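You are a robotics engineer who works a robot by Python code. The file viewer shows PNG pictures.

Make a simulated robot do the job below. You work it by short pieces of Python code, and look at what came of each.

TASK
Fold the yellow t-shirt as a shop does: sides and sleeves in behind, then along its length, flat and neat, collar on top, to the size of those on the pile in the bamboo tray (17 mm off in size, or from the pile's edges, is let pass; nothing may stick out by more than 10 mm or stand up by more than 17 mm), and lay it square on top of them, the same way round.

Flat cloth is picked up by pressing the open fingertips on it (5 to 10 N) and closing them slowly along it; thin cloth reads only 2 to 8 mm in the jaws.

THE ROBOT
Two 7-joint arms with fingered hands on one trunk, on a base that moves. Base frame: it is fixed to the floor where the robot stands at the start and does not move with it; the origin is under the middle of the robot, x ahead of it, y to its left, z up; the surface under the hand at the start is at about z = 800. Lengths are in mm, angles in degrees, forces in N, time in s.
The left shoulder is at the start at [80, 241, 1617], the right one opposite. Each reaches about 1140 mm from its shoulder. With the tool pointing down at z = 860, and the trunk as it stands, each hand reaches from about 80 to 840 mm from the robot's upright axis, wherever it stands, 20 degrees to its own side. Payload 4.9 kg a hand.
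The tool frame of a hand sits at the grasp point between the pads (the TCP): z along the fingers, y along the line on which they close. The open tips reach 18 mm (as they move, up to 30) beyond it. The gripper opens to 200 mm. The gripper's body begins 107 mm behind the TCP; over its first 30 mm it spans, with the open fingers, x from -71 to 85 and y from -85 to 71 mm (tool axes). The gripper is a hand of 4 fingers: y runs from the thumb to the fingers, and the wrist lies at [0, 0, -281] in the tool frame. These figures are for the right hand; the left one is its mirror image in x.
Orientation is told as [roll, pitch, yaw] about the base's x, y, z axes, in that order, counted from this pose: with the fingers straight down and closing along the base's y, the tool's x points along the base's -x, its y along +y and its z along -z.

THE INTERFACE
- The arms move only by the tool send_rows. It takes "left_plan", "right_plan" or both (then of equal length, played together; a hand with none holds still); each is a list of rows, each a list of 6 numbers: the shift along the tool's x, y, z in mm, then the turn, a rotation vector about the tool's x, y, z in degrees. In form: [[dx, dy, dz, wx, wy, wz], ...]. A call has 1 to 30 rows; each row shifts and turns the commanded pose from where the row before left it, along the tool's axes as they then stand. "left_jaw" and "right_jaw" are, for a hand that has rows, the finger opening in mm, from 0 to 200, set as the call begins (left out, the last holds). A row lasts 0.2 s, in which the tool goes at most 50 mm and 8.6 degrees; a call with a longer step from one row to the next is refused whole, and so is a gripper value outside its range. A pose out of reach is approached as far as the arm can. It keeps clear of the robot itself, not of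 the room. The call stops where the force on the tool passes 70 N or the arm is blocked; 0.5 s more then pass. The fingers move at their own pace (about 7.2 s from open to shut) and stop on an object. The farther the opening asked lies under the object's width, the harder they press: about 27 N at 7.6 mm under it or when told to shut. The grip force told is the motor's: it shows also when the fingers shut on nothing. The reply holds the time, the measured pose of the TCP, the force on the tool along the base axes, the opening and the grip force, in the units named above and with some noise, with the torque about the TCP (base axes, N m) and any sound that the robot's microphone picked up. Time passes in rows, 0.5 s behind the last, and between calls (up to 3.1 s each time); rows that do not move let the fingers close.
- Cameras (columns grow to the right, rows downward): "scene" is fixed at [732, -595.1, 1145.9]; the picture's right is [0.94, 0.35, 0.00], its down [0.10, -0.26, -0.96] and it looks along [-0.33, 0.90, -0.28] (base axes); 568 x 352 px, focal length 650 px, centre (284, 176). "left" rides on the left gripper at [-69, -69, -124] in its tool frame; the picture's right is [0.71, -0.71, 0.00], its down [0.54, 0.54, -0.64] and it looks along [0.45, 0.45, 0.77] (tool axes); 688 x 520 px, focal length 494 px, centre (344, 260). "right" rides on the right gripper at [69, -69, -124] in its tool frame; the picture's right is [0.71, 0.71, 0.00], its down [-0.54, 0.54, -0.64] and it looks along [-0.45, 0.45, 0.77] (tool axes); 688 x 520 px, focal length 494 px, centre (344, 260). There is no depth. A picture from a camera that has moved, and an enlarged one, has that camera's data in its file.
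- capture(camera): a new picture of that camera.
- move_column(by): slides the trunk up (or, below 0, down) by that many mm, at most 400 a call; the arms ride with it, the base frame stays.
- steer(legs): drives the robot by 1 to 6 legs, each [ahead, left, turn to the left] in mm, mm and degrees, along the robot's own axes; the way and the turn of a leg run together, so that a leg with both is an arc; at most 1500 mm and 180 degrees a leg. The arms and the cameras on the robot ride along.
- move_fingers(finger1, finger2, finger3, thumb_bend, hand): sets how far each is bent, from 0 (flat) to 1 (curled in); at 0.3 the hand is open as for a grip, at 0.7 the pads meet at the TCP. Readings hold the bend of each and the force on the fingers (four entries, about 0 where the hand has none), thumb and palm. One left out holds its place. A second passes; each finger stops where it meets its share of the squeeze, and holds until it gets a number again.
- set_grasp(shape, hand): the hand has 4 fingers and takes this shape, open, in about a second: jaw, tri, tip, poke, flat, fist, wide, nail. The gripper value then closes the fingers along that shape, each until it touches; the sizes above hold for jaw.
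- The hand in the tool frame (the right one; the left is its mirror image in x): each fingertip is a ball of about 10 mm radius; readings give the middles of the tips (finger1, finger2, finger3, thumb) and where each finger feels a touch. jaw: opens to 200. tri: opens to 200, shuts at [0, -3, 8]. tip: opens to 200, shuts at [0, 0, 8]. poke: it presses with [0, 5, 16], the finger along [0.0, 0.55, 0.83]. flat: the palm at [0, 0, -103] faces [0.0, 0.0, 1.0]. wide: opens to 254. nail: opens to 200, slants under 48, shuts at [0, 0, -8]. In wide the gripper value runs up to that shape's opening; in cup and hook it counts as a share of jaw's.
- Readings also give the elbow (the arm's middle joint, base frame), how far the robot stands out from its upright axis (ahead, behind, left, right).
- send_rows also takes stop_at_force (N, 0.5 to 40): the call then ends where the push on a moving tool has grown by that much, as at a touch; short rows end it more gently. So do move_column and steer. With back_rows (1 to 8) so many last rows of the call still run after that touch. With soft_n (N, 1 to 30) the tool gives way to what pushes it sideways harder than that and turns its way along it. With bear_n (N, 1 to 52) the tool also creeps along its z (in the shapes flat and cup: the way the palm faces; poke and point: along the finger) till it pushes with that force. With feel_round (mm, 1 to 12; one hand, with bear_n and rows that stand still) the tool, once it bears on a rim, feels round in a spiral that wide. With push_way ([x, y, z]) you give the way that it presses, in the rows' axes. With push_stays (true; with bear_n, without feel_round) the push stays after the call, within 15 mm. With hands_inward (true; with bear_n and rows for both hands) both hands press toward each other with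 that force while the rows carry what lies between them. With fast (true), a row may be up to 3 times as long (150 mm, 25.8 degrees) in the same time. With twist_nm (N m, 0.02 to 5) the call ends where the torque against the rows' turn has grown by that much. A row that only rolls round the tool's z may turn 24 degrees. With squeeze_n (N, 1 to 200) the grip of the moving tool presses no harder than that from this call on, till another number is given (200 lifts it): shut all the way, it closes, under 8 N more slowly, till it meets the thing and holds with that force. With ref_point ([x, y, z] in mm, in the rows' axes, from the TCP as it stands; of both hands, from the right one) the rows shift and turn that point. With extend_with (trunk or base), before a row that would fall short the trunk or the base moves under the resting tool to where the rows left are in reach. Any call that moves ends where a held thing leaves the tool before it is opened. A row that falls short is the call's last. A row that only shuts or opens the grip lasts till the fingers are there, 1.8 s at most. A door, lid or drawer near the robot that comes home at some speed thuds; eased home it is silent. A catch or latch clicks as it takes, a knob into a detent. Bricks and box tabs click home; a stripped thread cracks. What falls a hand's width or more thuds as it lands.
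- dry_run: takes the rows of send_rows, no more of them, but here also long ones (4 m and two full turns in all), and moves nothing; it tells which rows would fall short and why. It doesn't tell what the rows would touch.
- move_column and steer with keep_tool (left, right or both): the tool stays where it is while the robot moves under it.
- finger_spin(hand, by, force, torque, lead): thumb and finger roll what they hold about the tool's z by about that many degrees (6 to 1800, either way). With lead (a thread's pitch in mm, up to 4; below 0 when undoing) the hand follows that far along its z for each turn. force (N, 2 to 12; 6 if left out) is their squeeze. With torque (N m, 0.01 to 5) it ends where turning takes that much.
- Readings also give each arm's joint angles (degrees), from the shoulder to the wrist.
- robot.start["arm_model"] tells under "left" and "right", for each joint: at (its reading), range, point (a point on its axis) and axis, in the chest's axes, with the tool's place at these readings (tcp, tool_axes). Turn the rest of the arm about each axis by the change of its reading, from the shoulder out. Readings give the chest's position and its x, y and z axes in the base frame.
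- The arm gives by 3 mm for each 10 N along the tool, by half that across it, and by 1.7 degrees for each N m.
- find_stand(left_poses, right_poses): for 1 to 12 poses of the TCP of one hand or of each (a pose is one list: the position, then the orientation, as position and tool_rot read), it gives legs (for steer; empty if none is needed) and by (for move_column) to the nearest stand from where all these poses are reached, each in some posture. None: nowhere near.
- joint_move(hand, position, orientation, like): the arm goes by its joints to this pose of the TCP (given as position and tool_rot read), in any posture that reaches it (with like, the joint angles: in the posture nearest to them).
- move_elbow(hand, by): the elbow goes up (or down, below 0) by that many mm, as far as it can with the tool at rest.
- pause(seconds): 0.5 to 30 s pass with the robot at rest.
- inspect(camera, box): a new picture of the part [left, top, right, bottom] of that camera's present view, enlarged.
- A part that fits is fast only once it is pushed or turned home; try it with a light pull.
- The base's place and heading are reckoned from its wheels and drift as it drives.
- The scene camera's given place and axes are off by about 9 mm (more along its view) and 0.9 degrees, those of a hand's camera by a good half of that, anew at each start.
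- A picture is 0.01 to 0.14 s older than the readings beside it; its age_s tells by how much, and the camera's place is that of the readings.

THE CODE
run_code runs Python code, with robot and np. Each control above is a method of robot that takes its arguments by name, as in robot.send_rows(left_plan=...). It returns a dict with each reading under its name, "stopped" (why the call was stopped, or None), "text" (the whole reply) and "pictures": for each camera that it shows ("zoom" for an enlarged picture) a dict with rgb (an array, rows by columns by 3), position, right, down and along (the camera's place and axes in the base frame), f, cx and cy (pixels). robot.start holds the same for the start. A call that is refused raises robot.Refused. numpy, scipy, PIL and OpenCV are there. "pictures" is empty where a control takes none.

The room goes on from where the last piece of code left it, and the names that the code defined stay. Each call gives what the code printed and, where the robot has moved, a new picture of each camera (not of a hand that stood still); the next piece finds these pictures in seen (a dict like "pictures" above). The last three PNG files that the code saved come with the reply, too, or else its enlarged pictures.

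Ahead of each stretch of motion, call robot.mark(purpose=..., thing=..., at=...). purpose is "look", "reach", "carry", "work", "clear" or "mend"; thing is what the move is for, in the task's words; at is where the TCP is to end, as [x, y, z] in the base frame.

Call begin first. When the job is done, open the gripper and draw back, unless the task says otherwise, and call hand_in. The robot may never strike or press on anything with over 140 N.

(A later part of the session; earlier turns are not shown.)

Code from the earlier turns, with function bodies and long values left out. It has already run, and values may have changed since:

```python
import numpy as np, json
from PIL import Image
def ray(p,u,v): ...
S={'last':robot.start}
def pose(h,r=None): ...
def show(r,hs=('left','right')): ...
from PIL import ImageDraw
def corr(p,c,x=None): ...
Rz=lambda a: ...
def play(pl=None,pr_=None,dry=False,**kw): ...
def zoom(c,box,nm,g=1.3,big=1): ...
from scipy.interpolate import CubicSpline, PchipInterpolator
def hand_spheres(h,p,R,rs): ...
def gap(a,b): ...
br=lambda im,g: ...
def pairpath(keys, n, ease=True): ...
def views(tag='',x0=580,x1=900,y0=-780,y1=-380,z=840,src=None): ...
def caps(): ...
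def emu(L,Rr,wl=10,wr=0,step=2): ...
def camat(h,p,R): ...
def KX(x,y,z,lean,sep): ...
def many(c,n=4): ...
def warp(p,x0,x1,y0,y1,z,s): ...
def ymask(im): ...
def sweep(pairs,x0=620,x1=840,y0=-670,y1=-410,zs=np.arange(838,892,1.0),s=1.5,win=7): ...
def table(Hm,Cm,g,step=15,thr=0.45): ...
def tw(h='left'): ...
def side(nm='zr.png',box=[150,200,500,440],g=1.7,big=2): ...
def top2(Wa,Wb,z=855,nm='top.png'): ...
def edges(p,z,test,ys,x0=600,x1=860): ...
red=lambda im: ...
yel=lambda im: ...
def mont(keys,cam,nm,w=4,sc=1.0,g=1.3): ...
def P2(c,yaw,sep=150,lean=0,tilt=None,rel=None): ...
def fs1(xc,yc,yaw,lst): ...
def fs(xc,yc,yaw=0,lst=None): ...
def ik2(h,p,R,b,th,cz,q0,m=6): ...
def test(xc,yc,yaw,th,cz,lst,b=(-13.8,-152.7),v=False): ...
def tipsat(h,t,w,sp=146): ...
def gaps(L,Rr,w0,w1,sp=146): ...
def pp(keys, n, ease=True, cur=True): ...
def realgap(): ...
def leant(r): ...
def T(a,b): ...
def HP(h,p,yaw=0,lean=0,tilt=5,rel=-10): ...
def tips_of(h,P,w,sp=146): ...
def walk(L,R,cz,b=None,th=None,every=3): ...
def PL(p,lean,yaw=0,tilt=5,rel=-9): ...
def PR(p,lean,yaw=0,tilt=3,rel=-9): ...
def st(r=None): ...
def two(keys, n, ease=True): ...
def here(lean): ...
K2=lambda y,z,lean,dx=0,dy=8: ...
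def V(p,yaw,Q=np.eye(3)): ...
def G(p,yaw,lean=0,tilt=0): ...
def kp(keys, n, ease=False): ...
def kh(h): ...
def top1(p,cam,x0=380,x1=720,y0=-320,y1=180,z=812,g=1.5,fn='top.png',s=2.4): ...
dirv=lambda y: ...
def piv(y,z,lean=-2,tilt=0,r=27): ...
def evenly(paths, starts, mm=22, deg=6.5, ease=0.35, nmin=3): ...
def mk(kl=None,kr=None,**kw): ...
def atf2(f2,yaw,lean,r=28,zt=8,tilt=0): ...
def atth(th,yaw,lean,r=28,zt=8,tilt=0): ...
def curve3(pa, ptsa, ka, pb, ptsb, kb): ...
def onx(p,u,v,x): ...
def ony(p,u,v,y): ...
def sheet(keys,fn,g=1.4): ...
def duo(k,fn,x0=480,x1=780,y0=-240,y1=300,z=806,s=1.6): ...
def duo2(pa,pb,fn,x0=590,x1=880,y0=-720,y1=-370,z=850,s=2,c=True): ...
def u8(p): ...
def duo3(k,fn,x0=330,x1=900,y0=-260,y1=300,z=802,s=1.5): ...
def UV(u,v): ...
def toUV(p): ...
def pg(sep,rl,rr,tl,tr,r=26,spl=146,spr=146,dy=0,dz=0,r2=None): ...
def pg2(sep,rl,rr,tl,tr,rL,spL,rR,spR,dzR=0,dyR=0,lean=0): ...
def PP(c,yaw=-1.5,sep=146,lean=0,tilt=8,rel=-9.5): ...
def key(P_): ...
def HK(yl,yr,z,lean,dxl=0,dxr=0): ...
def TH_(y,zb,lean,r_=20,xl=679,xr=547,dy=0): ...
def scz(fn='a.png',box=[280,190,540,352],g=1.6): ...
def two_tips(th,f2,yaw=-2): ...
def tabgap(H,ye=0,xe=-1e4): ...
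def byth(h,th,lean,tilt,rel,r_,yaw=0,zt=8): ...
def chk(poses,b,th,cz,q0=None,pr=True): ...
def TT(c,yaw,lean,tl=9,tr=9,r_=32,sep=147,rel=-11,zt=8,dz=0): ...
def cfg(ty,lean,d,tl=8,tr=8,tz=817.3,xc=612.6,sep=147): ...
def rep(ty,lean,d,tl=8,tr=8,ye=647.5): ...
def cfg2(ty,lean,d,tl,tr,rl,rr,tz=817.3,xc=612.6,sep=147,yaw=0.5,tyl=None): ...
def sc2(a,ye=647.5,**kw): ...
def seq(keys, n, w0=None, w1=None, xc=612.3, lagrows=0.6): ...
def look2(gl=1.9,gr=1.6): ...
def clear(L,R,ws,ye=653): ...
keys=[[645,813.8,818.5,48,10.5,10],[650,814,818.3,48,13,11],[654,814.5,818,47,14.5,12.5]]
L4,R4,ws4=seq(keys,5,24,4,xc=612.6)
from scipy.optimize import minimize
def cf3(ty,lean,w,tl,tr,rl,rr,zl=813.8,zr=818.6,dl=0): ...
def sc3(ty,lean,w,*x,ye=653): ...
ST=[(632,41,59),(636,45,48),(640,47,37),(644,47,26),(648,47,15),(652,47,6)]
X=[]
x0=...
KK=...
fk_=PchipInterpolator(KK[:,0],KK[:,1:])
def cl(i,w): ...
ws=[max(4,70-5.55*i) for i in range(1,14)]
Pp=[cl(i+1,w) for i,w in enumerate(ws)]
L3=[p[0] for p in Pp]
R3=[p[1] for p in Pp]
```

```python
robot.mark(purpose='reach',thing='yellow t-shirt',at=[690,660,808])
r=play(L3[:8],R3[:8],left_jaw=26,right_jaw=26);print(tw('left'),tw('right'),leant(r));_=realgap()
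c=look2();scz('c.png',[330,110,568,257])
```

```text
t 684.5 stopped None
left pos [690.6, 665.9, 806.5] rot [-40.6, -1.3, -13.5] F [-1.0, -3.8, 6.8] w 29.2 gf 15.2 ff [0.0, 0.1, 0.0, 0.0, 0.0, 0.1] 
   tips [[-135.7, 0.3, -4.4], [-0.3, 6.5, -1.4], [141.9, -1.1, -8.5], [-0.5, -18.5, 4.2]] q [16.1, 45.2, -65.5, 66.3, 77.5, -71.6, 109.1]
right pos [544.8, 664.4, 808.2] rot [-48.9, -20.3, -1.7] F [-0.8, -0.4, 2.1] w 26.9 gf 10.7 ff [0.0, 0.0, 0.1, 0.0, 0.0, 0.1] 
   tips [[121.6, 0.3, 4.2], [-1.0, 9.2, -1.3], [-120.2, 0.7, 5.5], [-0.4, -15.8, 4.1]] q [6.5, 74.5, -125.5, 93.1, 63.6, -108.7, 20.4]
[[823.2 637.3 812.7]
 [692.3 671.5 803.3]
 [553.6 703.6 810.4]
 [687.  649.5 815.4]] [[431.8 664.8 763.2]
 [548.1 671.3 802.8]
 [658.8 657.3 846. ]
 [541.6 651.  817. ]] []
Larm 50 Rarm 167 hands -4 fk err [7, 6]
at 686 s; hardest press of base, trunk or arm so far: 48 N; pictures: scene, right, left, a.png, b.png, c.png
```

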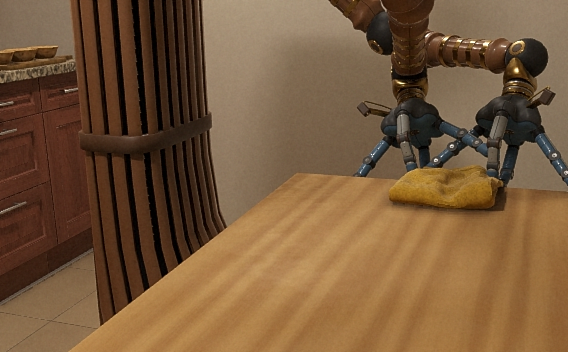

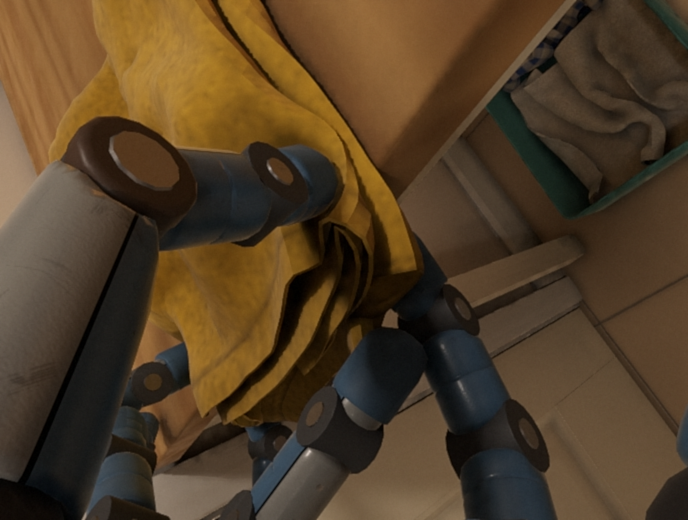

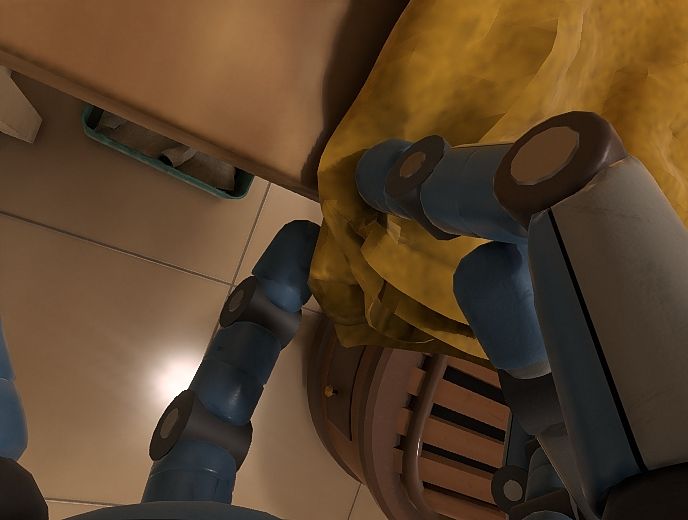

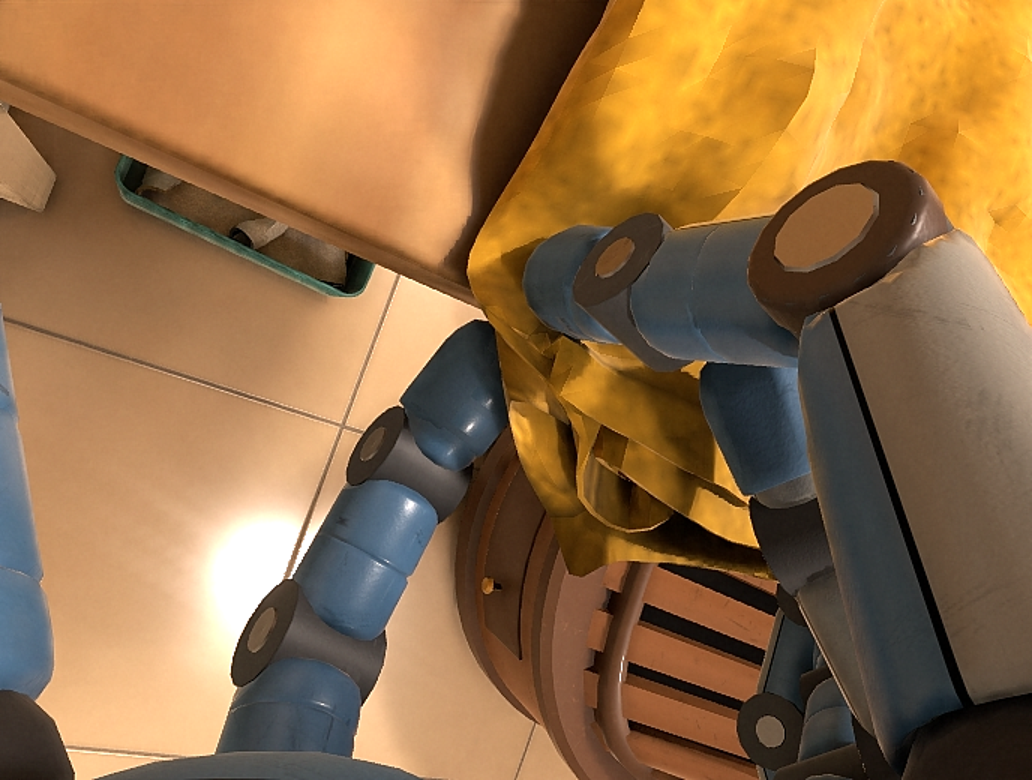

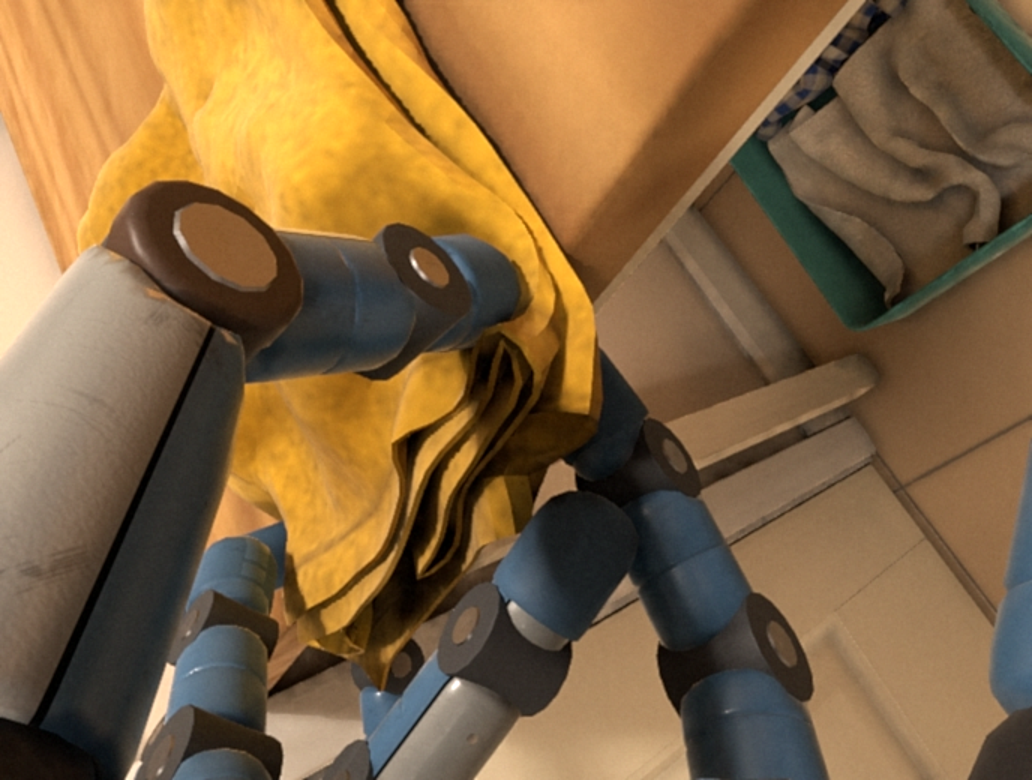

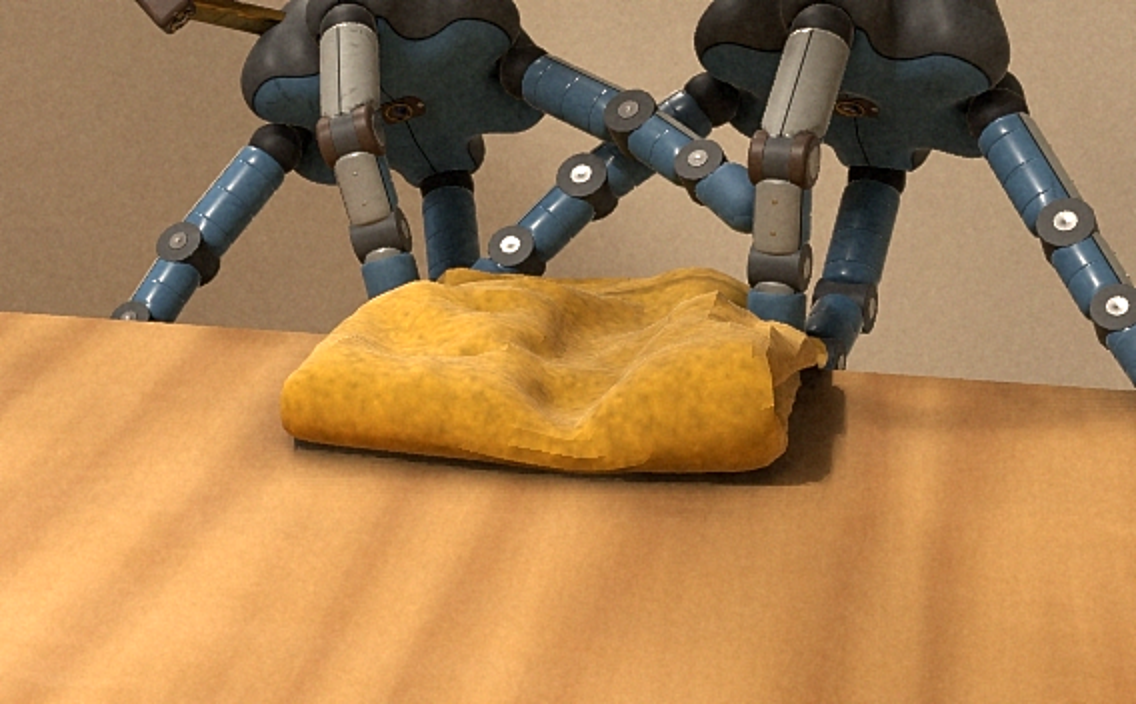

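```python
r0=robot.capture(camera='left');print([k for k in r0.keys()]);print(r0['text'][:600])
print(S['last']['text'][:1800])
zl=zoom('left',[250,110,480,370],'a.png',g=2.0,big=1.5)
zr=zoom('right',[240,120,470,380],'b.png',g=1.7,big=1.5)
```

```text
['stopped', 'text', 'taken', 'pictures']
taken
t: 684.5
left_position: [690.6, 665.9, 806.5]
left_tool_rot: [-40.6, -1.3, -13.5]
left_contact_force: [-1.0, -3.8, 6.8]
left_ft_torque: [0.56, 0.57, -0.29]
left_grip_width: 29.2
left_gripper_force: 15.2
left_shape: tip
left_bend: [0.12, 0.74, 0.0, 0.64]
left_finger forces: [0.0, 0.1, 0.0, 0.0, 0.0, 0.1]
left_fingertips: [[-135.7, 0.3, -4.4], [-0.3, 6.5, -1.4], [141.9, -1.1, -8.5], [-0.5, -18.5, 4.2]]
left_touch: [-, -, [142.4, 4.3, -2.7], -]
left_joint angles: [16.1, 45.2, -65.5, 66.3, 77.5, -71.6, 109.1]
left_elbow: [389.0, 1087.0, 1060.0]
right_position: [544.8, 664.4, 808.2]
right_tool_rot: [-48.9, -20.3, -1.7]
right_contact_force: [-0.8, -0.4, 2.1]
right_ft_torque: [-0.27, -0.37, 0.29]
right_grip_width: 26.9
right_gripper_force: 10.7
right_shape: tip
right_bend: [0.21, 0.73, 0.23, 0.65]
right_finger forces: [0.0, 0.0, 0.1, 0.0, 0.0, 0.1]
right_fingertips: [[121.6, 0.3, 4.2], [-1.0, 9.2, -1.3], [-120.2, 0.7, 5.5], [-0.4, -15.8, 4.1]]
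right_touch: [-, [-5.0, 32.1, -24.4], -, -]
right_joint angles: [6.5, 74.5, -125.5, 93.1, 63.6, -108.7, 20.4]
right_elbow: [494.0, 537.0, 1220.0]
left joints allow a turn about the tool's z of: [280.0, -60.0]
right joints allow a turn about the tool's z of: [150.0, -190.0]
trunk travel left (down, up): [-381.0, 459.0]
robot x, y, heading: [-16.3, 784.3, 0.7]
stands out: [850.0, 300.0, 390.0, 330.0]
chest position: [-8.0, 786.5, 1362.9]
chest axes: [[0.9999, 0.0121, -0.0045], [-0.0121, 0.9999, -0.0002], [0.0045, 0.0002, 1.0]]
hardest press of base, trunk or arm so far: 48 N
at 687 s; hardest press of base, trunk or arm so far: 48 N; pictures: a.png, b.png
```

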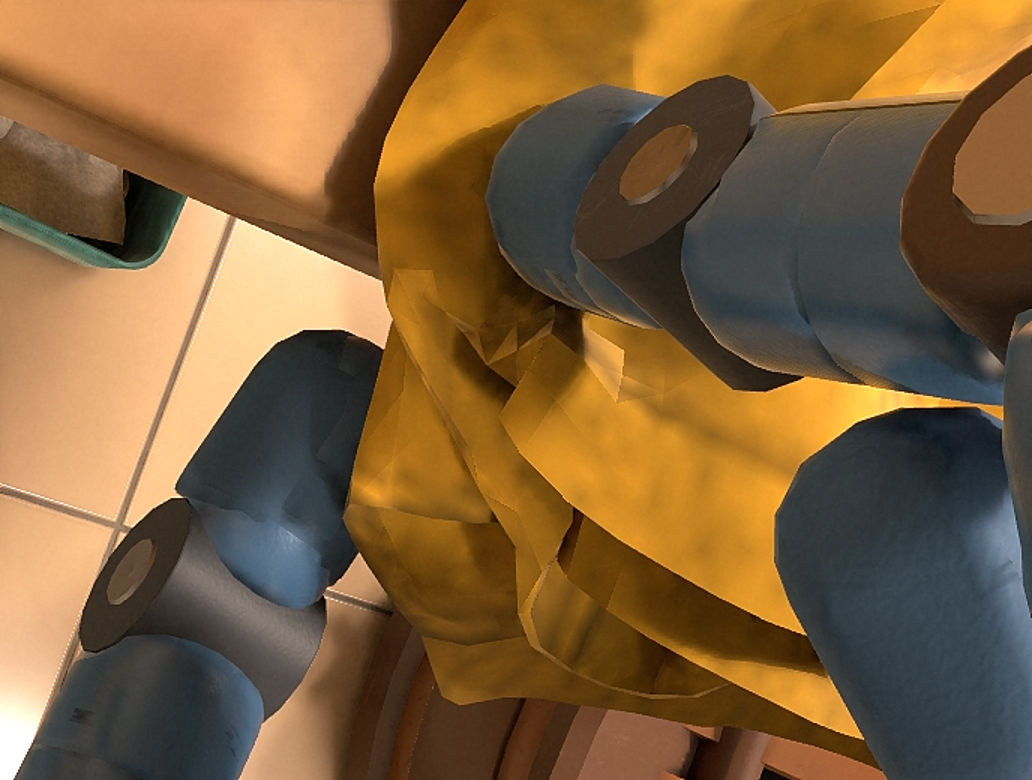

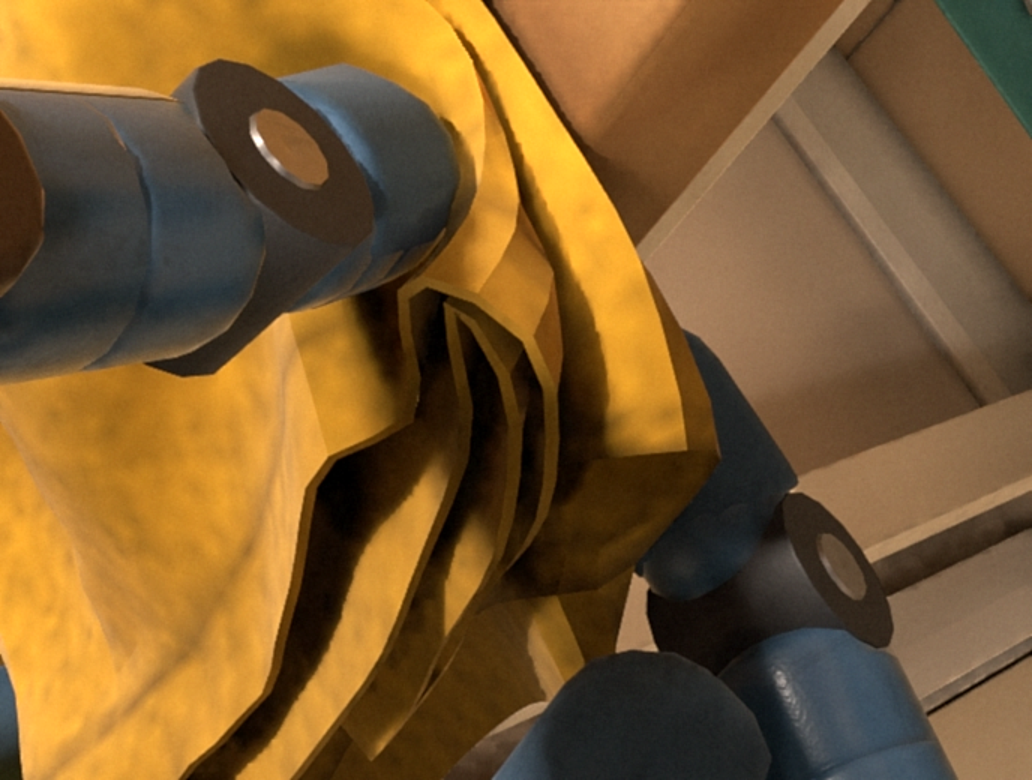

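```python
c=caps()
for h,fn in (('left','a.png'),('right','b.png')):
    q=corr(c[h],h);im=br(Image.fromarray(c[h]['rgb']),1.8).resize((1376,1040),Image.BICUBIC);d=ImageDraw.Draw(im)
    p,R=pose(h)
    for pts,col in ((np.r_[tw('left'),tw('right')],(255,0,0)),(tips_of(h,(p,R),26)[[1,3]],(0,255,0))):
        for t in pts:
            D=t-q['position'];z=D@q['along']
            if z<10: continue
            u=2*(q['cx']+q['f']*(D@q['right'])/z);v=2*(q['cy']+q['f']*(D@q['down'])/z);rr=2*q['f']*10/z
            d.ellipse([u-rr,v-rr,u+rr,v+rr],outline=col,width=2)
    im.crop((300,150,1200,950)).save(fn)
```

```text
at 687 s; hardest press of base, trunk or arm so far: 48 N; pictures: a.png, b.png
```

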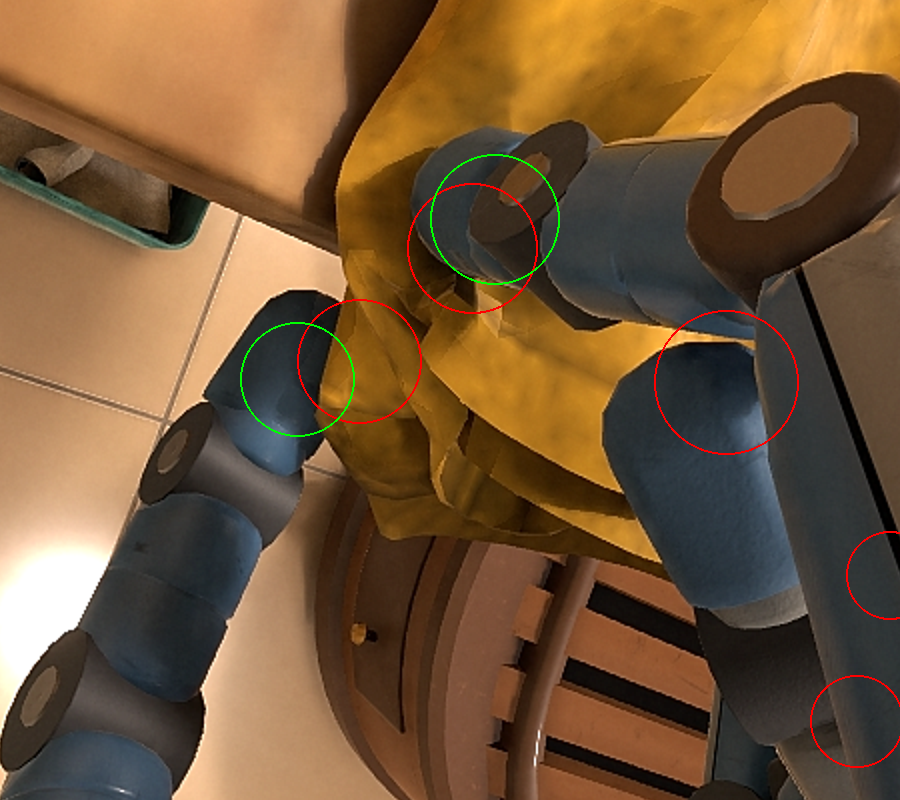

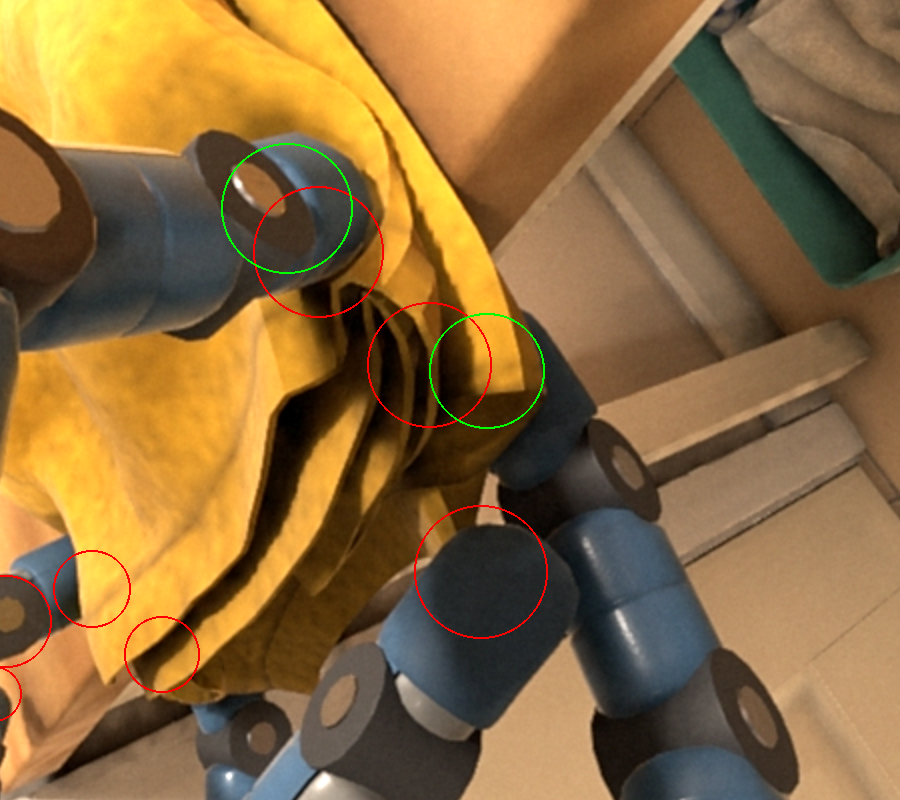

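```python
r=robot.pause(seconds=0.5);show(r);print([ (k,r[k]) for k in r if 'touch' in k or 'bend' in k]);print(tw('left'),tw('right'));_=realgap()
```

```text
t 687.1 stopped None
left pos [691.8, 667.0, 805.5] rot [-40.6, -1.8, -13.6] F [1.3, -1.9, 3.5] w 21.6 gf 0.5 ff [0.1, 0.0, 0.1, 0.0, 0.0, 0.1] 
   tips [[-139.5, -0.2, -8.1], [-0.3, 15.8, 6.4], [142.8, 0.1, -11.0], [0.2, -21.8, 7.8]] q [16.2, 45.1, -65.5, 66.4, 77.3, -71.4, 108.7]
right pos [544.6, 664.9, 807.7] rot [-48.6, -20.2, -1.8] F [-2.7, 0.2, 1.2] w 23.3 gf 0.0 ff [0.1, 0.0, 0.0, 0.1, 0.1, 0.0] 
   tips [[142.9, -0.4, -10.8], [-0.6, 21.8, 7.6], [-143.4, -0.8, -11.6], [0.5, -20.2, 7.9]] q [6.6, 74.5, -125.4, 93.4, 63.5, -108.6, 20.4]
[('left_bend', [0.0, 0.68, 0.0, 0.65]), ('right_bend', [0.0, 0.65, 0.0, 0.65])]
[[828.3 639.2 816.2]
 [694.4 674.4 790.4]
 [554.5 707.7 809.3]
 [686.3 646.1 813.8]] [[408.2 677.  765.3]
 [552.8 673.4 787.8]
 [676.5 668.9 865. ]
 [540.1 645.7 816.8]]
Larm 49 Rarm 169 hands 2 fk err [8, 7]
at 687 s; hardest press of base, trunk or arm so far: 48 N; pictures: scene
```

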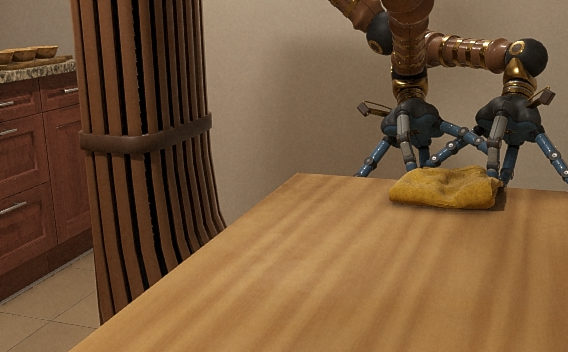

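```python
def cf4(ty,w,zl,zr,x):
    r_=w/2+10
    return byth('left',[686.3,ty+.2,zl],x[4],x[0],x[2],r_,0.5),byth('right',[539.6,ty-.2,zr],x[5],x[1],x[3],r_,0.5)
def sc4(ty,w,zl,zr,x,ye=653):
    a,b=cf4(ty,w,zl,zr,x);r_=w/2+10
    H=[hand_spheres('left',*a,[139.5,r_,143,r_]),hand_spheres('right',*b,[143,r_,143,r_])];t=[tips_of(h,p,w) for h,p in (('left',a),('right',b))]
    H2=[h_[np.linalg.norm(h_[:,:3]-t_[3],axis=1)>30] for h_,t_ in zip(H,t)]
    return np.array([float(tabgap(h_,ye)) for h_ in H2]+[float(gap(*H))])
x0=np.array([7.7,11.5,-11.8,-17,40,51.]);print(sc4(646,21,813.8,816.8,x0))
for s in [(648,19,814,817),(650,14,814.5,817),(652,9,815.5,817.5),(654,5,817,818)]:
    f=lambda x:-np.minimum(sc4(*s,x)-[0,0,3],5).min()-0.05*np.minimum(sc4(*s,x),8).sum()+0.01*((x-x0)**2*[.5,.5,1,1,1,2]).sum()
    o=minimize(f,x0,method='Nelder-Mead',options=dict(maxfev=800,initial_simplex=x0+np.r_[np.zeros((1,6)),np.eye(6)*2]));x0=o.x;print(s,x0.round(1),sc4(*s,x0).round(1))
```

```text
[6.23377318 8.433481   2.21225914]
(648, 19, 814, 817) [ 12.8  12.2 -16.4 -16.1  40.3  53.9] [5.  7.8 8. ]
(650, 14, 814.5, 817) [ 13.7  13.9 -16.3 -16.4  40.5  53.6] [5.5 7.1 8. ]
(652, 9, 815.5, 817.5) [ 15.4  13.  -17.6 -15.4  40.7  53.6] [7.2 7.6 8. ]
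(654, 5, 817, 818) [ 16.7  13.3 -17.8 -15.2  40.5  53. ] [8. 8. 8.]
at 687 s; hardest press of base, trunk or arm so far: 48 N; pictures: none, as the robot has not moved
```

```python
SS=[(648,17,814,817,[12.8,12.2,-16.4,-16.1,40.3,52.5]),(650,12,814.5,817,[14,13.6,-16.8,-16.2,40.5,52.7]),(652,7,815.3,817.4,[15.4,13.3,-17.6,-15.6,40.6,52.7]),(653.5,5,816,817.6,[16.3,13.3,-17.8,-15.3,40.5,52.5])]
Pp=[cf4(*s) for s in SS];print([sc4(*s).round(1) for s in SS]);Pp+=[Pp[-1]]*4
robot.mark(purpose='reach',thing='yellow t-shirt',at=[690,668,814])
r=play([p[0] for p in Pp],[p[1] for p in Pp],left_jaw=0,right_jaw=0,squeeze_n=18);print([ (k,r[k]) for k in r if 'touch' in k or 'bend' in k]);print(tw('left'),tw('right'),leant(r));_=realgap()
zl=zoom('left',[250,110,480,370],'a.png',g=2.0,big=1.5)
zr=zoom('right',[240,120,470,380],'b.png',g=1.7,big=1.5);scz('c.png',[330,110,568,257])
```

```text
[array([5.7, 7.2, 5.7]), array([6.4, 6.2, 6.2]), array([7.7, 7.5, 6.3]), array([7.8, 8. , 7.1])]
t 689.9 stopped None
left pos [691.9, 665.9, 812.4] rot [-42.8, 0.1, -23.5] F [1.9, -1.5, 4.8] w 15.1 gf 17.9 ff [1.2, 0.0, 0.1, 0.1, 0.0, 0.1] 
   tips [[-117.0, -0.7, 4.6], [0.1, 6.2, 3.6], [115.7, 0.5, 6.9], [0.2, -15.6, 6.1]] q [10.1, 49.6, -62.6, 55.0, 85.3, -77.8, 95.8]
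right pos [540.3, 666.9, 812.6] rot [-51.0, -20.7, 1.2] F [-0.9, 1.7, 2.1] w 22.3 gf 18.0 ff [0.2, 0.0, 0.1, 0.0, 0.1, 0.0] 
   tips [[116.2, -0.4, 6.3], [0.0, 8.9, 1.0], [-115.3, 0.7, 5.8], [0.4, -14.7, 4.9]] q [3.2, 77.0, -129.0, 93.9, 66.4, -107.2, 22.1]
[('left_bend', [0.25, 0.72, 0.26, 0.66]), ('left_touch', [[-122.1, 4.4, 11.8], None, None, None]), ('right_bend', [0.26, 0.72, 0.27, 0.66])]
[[797.7 615.9 809.3]
 [692.6 667.9 805.5]
 [584.1 708.1 807.2]
 [685.5 651.7 818.5]] [[433.  659.5 768.1]
 [542.9 671.8 805.5]
 [649.7 665.1 849.4]
 [537.3 653.8 820.3]] []
Larm 67 Rarm 191 hands 9 fk err [8, 7]
at 690 s; hardest press of base, trunk or arm so far: 48 N; pictures: scene, right, left, a.png, b.png, c.png
```

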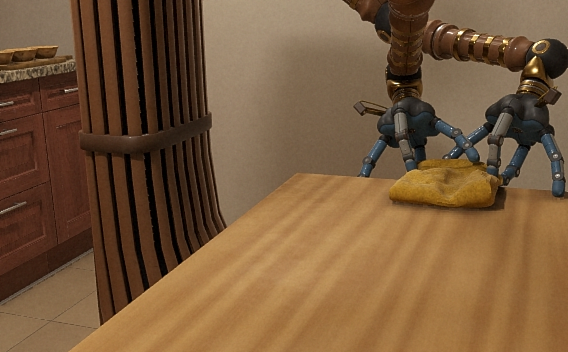

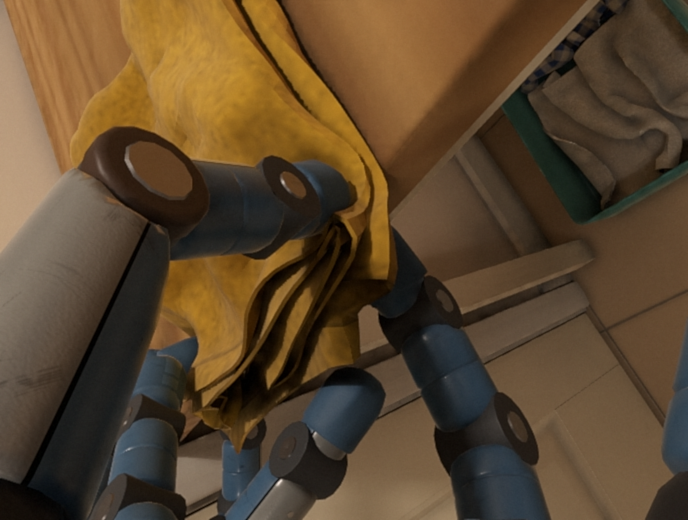

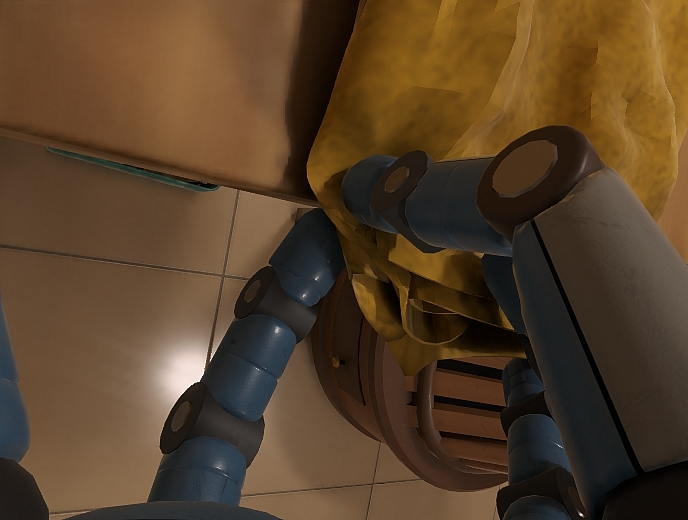

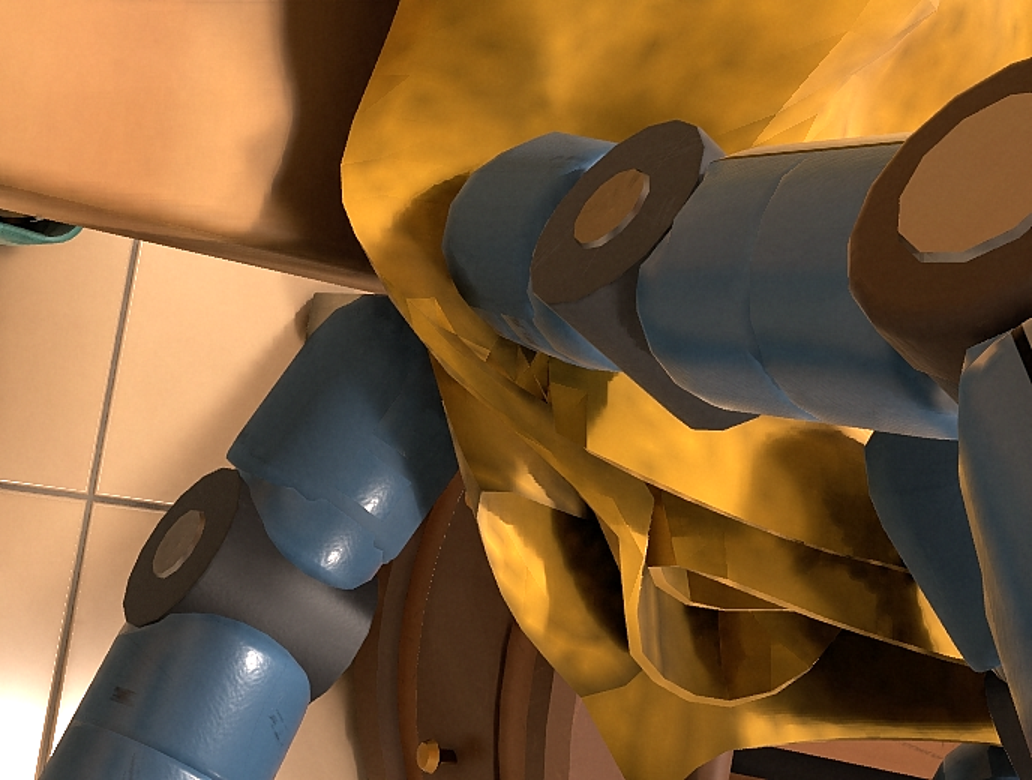

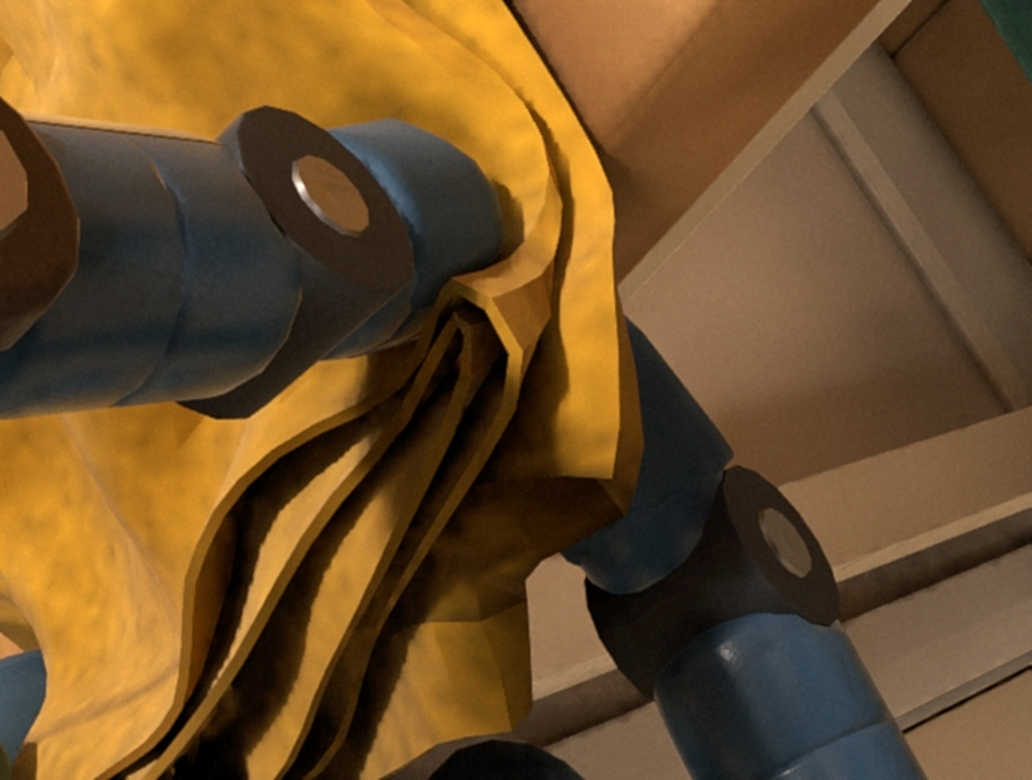

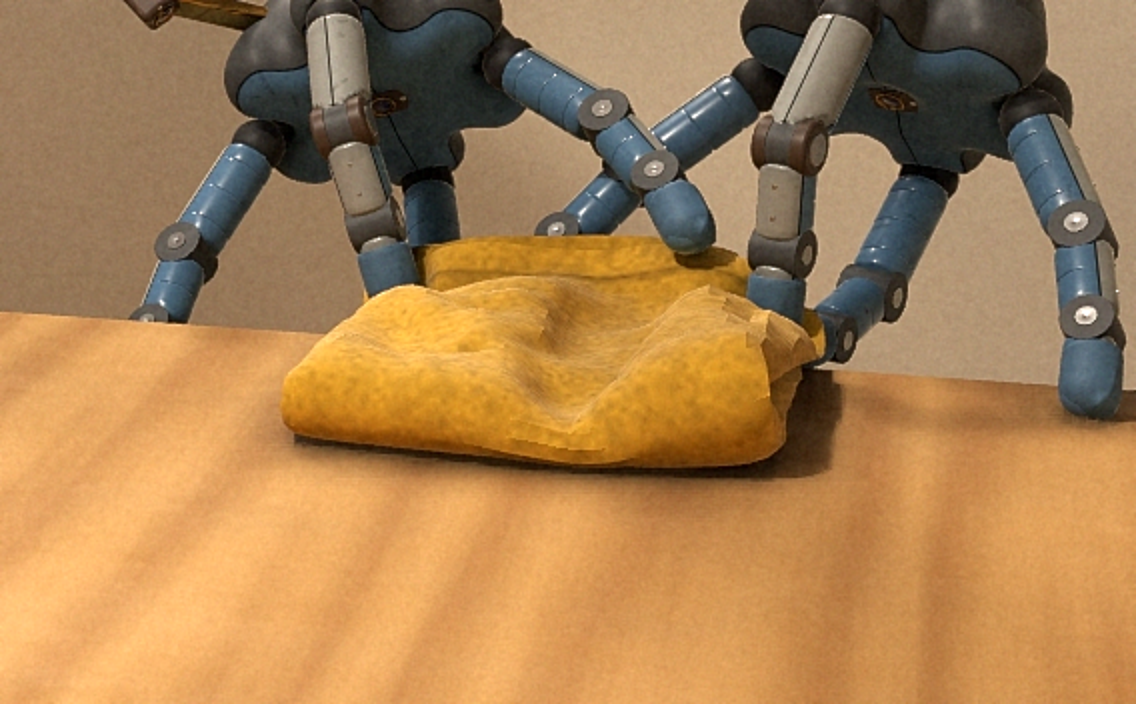

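```python
PO={h:(np.array(S['last'][h+'_fingertips'])[[1,3]].mean(0)) for h in ('left','right')};print(PO)
def pin(h): p,R=pose(h);return (p+R@PO[h]).round(1)
print(pin('left'),pin('right'))
def BP(c,yaw,ll,lr=None,sep=149,tl=14,tr=14,rl=-11,rr=-11,dy=0,dz=0):
    lr=ll if lr is None else lr
    u=Rz(yaw)@np.array([1.,0,0]);c=np.array(c,float);o=[]
    for h,s,le,t,rel in (('left',1,ll,tl,rl),('right',-1,lr,tr,rr)):
        R=HP(h,[0,0,0],yaw,le,t,rel)[1];o.append((c+s*u*sep/2+s*np.array([0,dy/2,dz/2])-R@PO[h],R))
    return tuple(o)
def bpath(K,n,ease=False):
    K=np.array(K,float);f=PchipInterpolator(np.arange(len(K)),K) if len(K)>2 else (lambda s:K[0]+(K[1]-K[0])*s);L=[];R=[]
    for i in range(1,n+1):
        s=i/n
        if ease: s=.5*s+.5*(3*s*s-2*s**3)
        k=f(s*(len(K)-1));a,b=BP(k[:3],*k[3:]);L.append(a);R.append(b)
    return L,R
def hh(L,R,sp=116): print('hh',[round(float(gap(hand_spheres('left',*a,[sp,10,sp,14]),hand_spheres('right',*b,[sp,10,sp,14])))) for a,b in zip(L,R)])
K0=[614.5,661.3,812.5,-1,40.5,52,149,16,13.3,-16.5,-14.5]
a,b=BP(K0[:3],*K0[3:]);print(np.round(key(a),1),np.round(kh('left'),1));print(np.round(key(b),1),np.round(kh('right'),1))
K=[K0,[614.5,662,850,-.5,38,45,149,15,13.5,-14,-13],[614.5,655,900,0,28,31,149,14,14,-11,-11],[614.5,638,960,.5,12,13,149,14,14,-11,-11],[614.5,622,1030,.7,0,0,149,14,14,-11,-11]]
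L5,R5=bpath(K,20,True);hh(L5,R5);play(L5,R5,dry=True);walk(L5,R5,1363)
# how far is the far edge of the collar layer outside the left pinch?
q=corr(zl,'left');p,R=pose('left');n=R[:,1];P0=np.array(pin('left'))+n*2
for u,v in [(385,285),(440,365),(455,440),(483,497)]:
    o,d=ray(q,u/1.5,v/1.5);X=o+d*((P0-o)@n)/(d@n);print((R.T@(X-pin('left'))).round(1))
```

```text
{'left': array([ 0.15, -4.7 ,  4.85]), 'right': array([ 0.2 , -2.9 ,  2.95])}
[689.1 659.8 812. ] [540.1 662.8 812.9]
[691.9 666.1 812.8 -22.9  43.    1.3] [ 6.919e+02  6.659e+02  8.124e+02 -2.340e+01  4.280e+01  1.000e-01]
[540.3 666.7 812.2 -21.8  46.7 -29.2] [540.3 666.9 812.6 -22.4  46.6 -31. ]
hh [8, 8, 8, 8, 8, 8, 7, 6, 5, 5, 6, 7, 7, 8, 8, 9, 9, 9, 9, 9]
every row is in reach
left fingertips at the last pose, as now bent (base frame): [[803.0, 605.0, 1001.0], [693.0, 633.0, 1031.0], [580.0, 648.0, 1056.0], [688.0, 611.0, 1029.0]]
right fingertips at the last pose, as now bent (base frame): [[432.0, 643.0, 1000.0], [543.0, 632.0, 1032.0], [653.0, 603.0, 1054.0], [540.0, 609.0, 1027.0]]
0 l e0 elb[420, 1049, 1096] q[9, 51, -62, 52, 87, -79, 95] r e0 elb[498, 555, 1240] q[4, 77, -128, 93, 67, -106, 20] 63
3 l e0 elb[421, 1058, 1097] q[10, 51, -63, 56, 85, -79, 100] r e0 elb[503, 536, 1258] q[6, 79, -127, 97, 67, -105, 20] 63
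6 l e0 elb[426, 1067, 1106] q[12, 52, -64, 61, 83, -81, 108] r e0 elb[506, 499, 1286] q[11, 83, -124, 105, 67, -103, 20] 74
9 l e0 elb[446, 1061, 1135] q[10, 57, -66, 65, 80, -85, 121] r e0 elb[499, 431, 1323] q[20, 87, -120, 115, 65, -97, 19] 103
12 l e0 elb[473, 1025, 1185] q[4, 64, -68, 63, 78, -92, 130] r e0 elb[466, 340, 1355] q[33, 91, -114, 125, 64, -89, 16] 130
15 l e0 elb[487, 983, 1231] q[-1, 71, -69, 59, 78, -99, 135] r e0 elb[424, 272, 1374] q[43, 93, -108, 130, 66, -82, 11] 142
18 l e0 elb[492, 951, 1264] q[-5, 75, -70, 54, 79, -104, 137] r e0 elb[390, 234, 1386] q[50, 94, -103, 133, 70, -78, 7] 138
19 l e0 elb[492, 944, 1271] q[-6, 76, -70, 53, 79, -105, 137] r e0 elb[383, 227, 1388] q[51, 94, -101, 133, 71, -77, 6] 136
[-10.9   2.    2.9]
[-2.6  2.  -3.4]
[ -0.4   2.  -13.9]
[  3.6   2.  -19.4]
at 690 s; hardest press of base, trunk or arm so far: 48 N; pictures: scene
```

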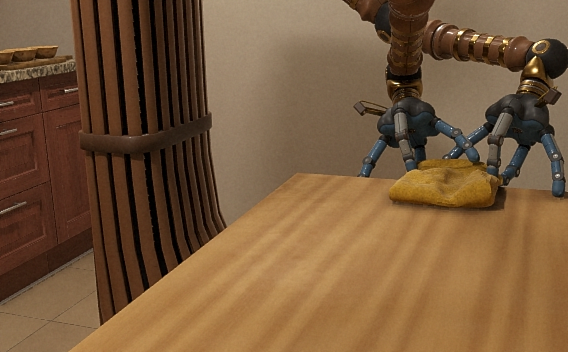

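```python
robot.mark(purpose='carry',thing='yellow t-shirt',at=[690,625,1033])
r=play(L5[:11],R5[:11]);print(pin('left'),pin('right'),leant(r))
c=look2();scz('c.png',[330,70,568,217])
```

```text
t 692.8 stopped None
left pos [691.9, 656.8, 915.6] rot [-27.0, 8.3, -15.7] F [1.7, -0.8, 0.5] w 12.0 gf 8.2 ff [0.0, 0.1, 0.0, 0.0, 0.0, 0.0] 
   tips [[-114.3, -1.1, 5.9], [-0.4, 6.1, 5.4], [115.2, -0.2, 6.3], [-0.3, -16.4, 7.2]] q [9.1, 59.2, -67.0, 66.7, 79.3, -87.3, 125.4]
right pos [541.2, 654.4, 914.8] rot [-24.9, -16.7, -3.4] F [-0.5, 0.9, 0.5] w 22.1 gf 18.4 ff [0.0, 0.1, 0.0, 0.1, 0.0, 0.0] 
   tips [[116.2, -0.4, 6.3], [0.0, 8.9, 1.0], [-115.3, 0.7, 5.8], [0.4, -14.7, 4.9]] q [24.1, 89.2, -118.2, 119.7, 65.0, -94.6, 18.6]
[689.7 650.8 913.5] [541.2 650.5 913.3] []
at 693 s; hardest press of base, trunk or arm so far: 48 N; pictures: scene, right, left, a.png, b.png, c.png
```

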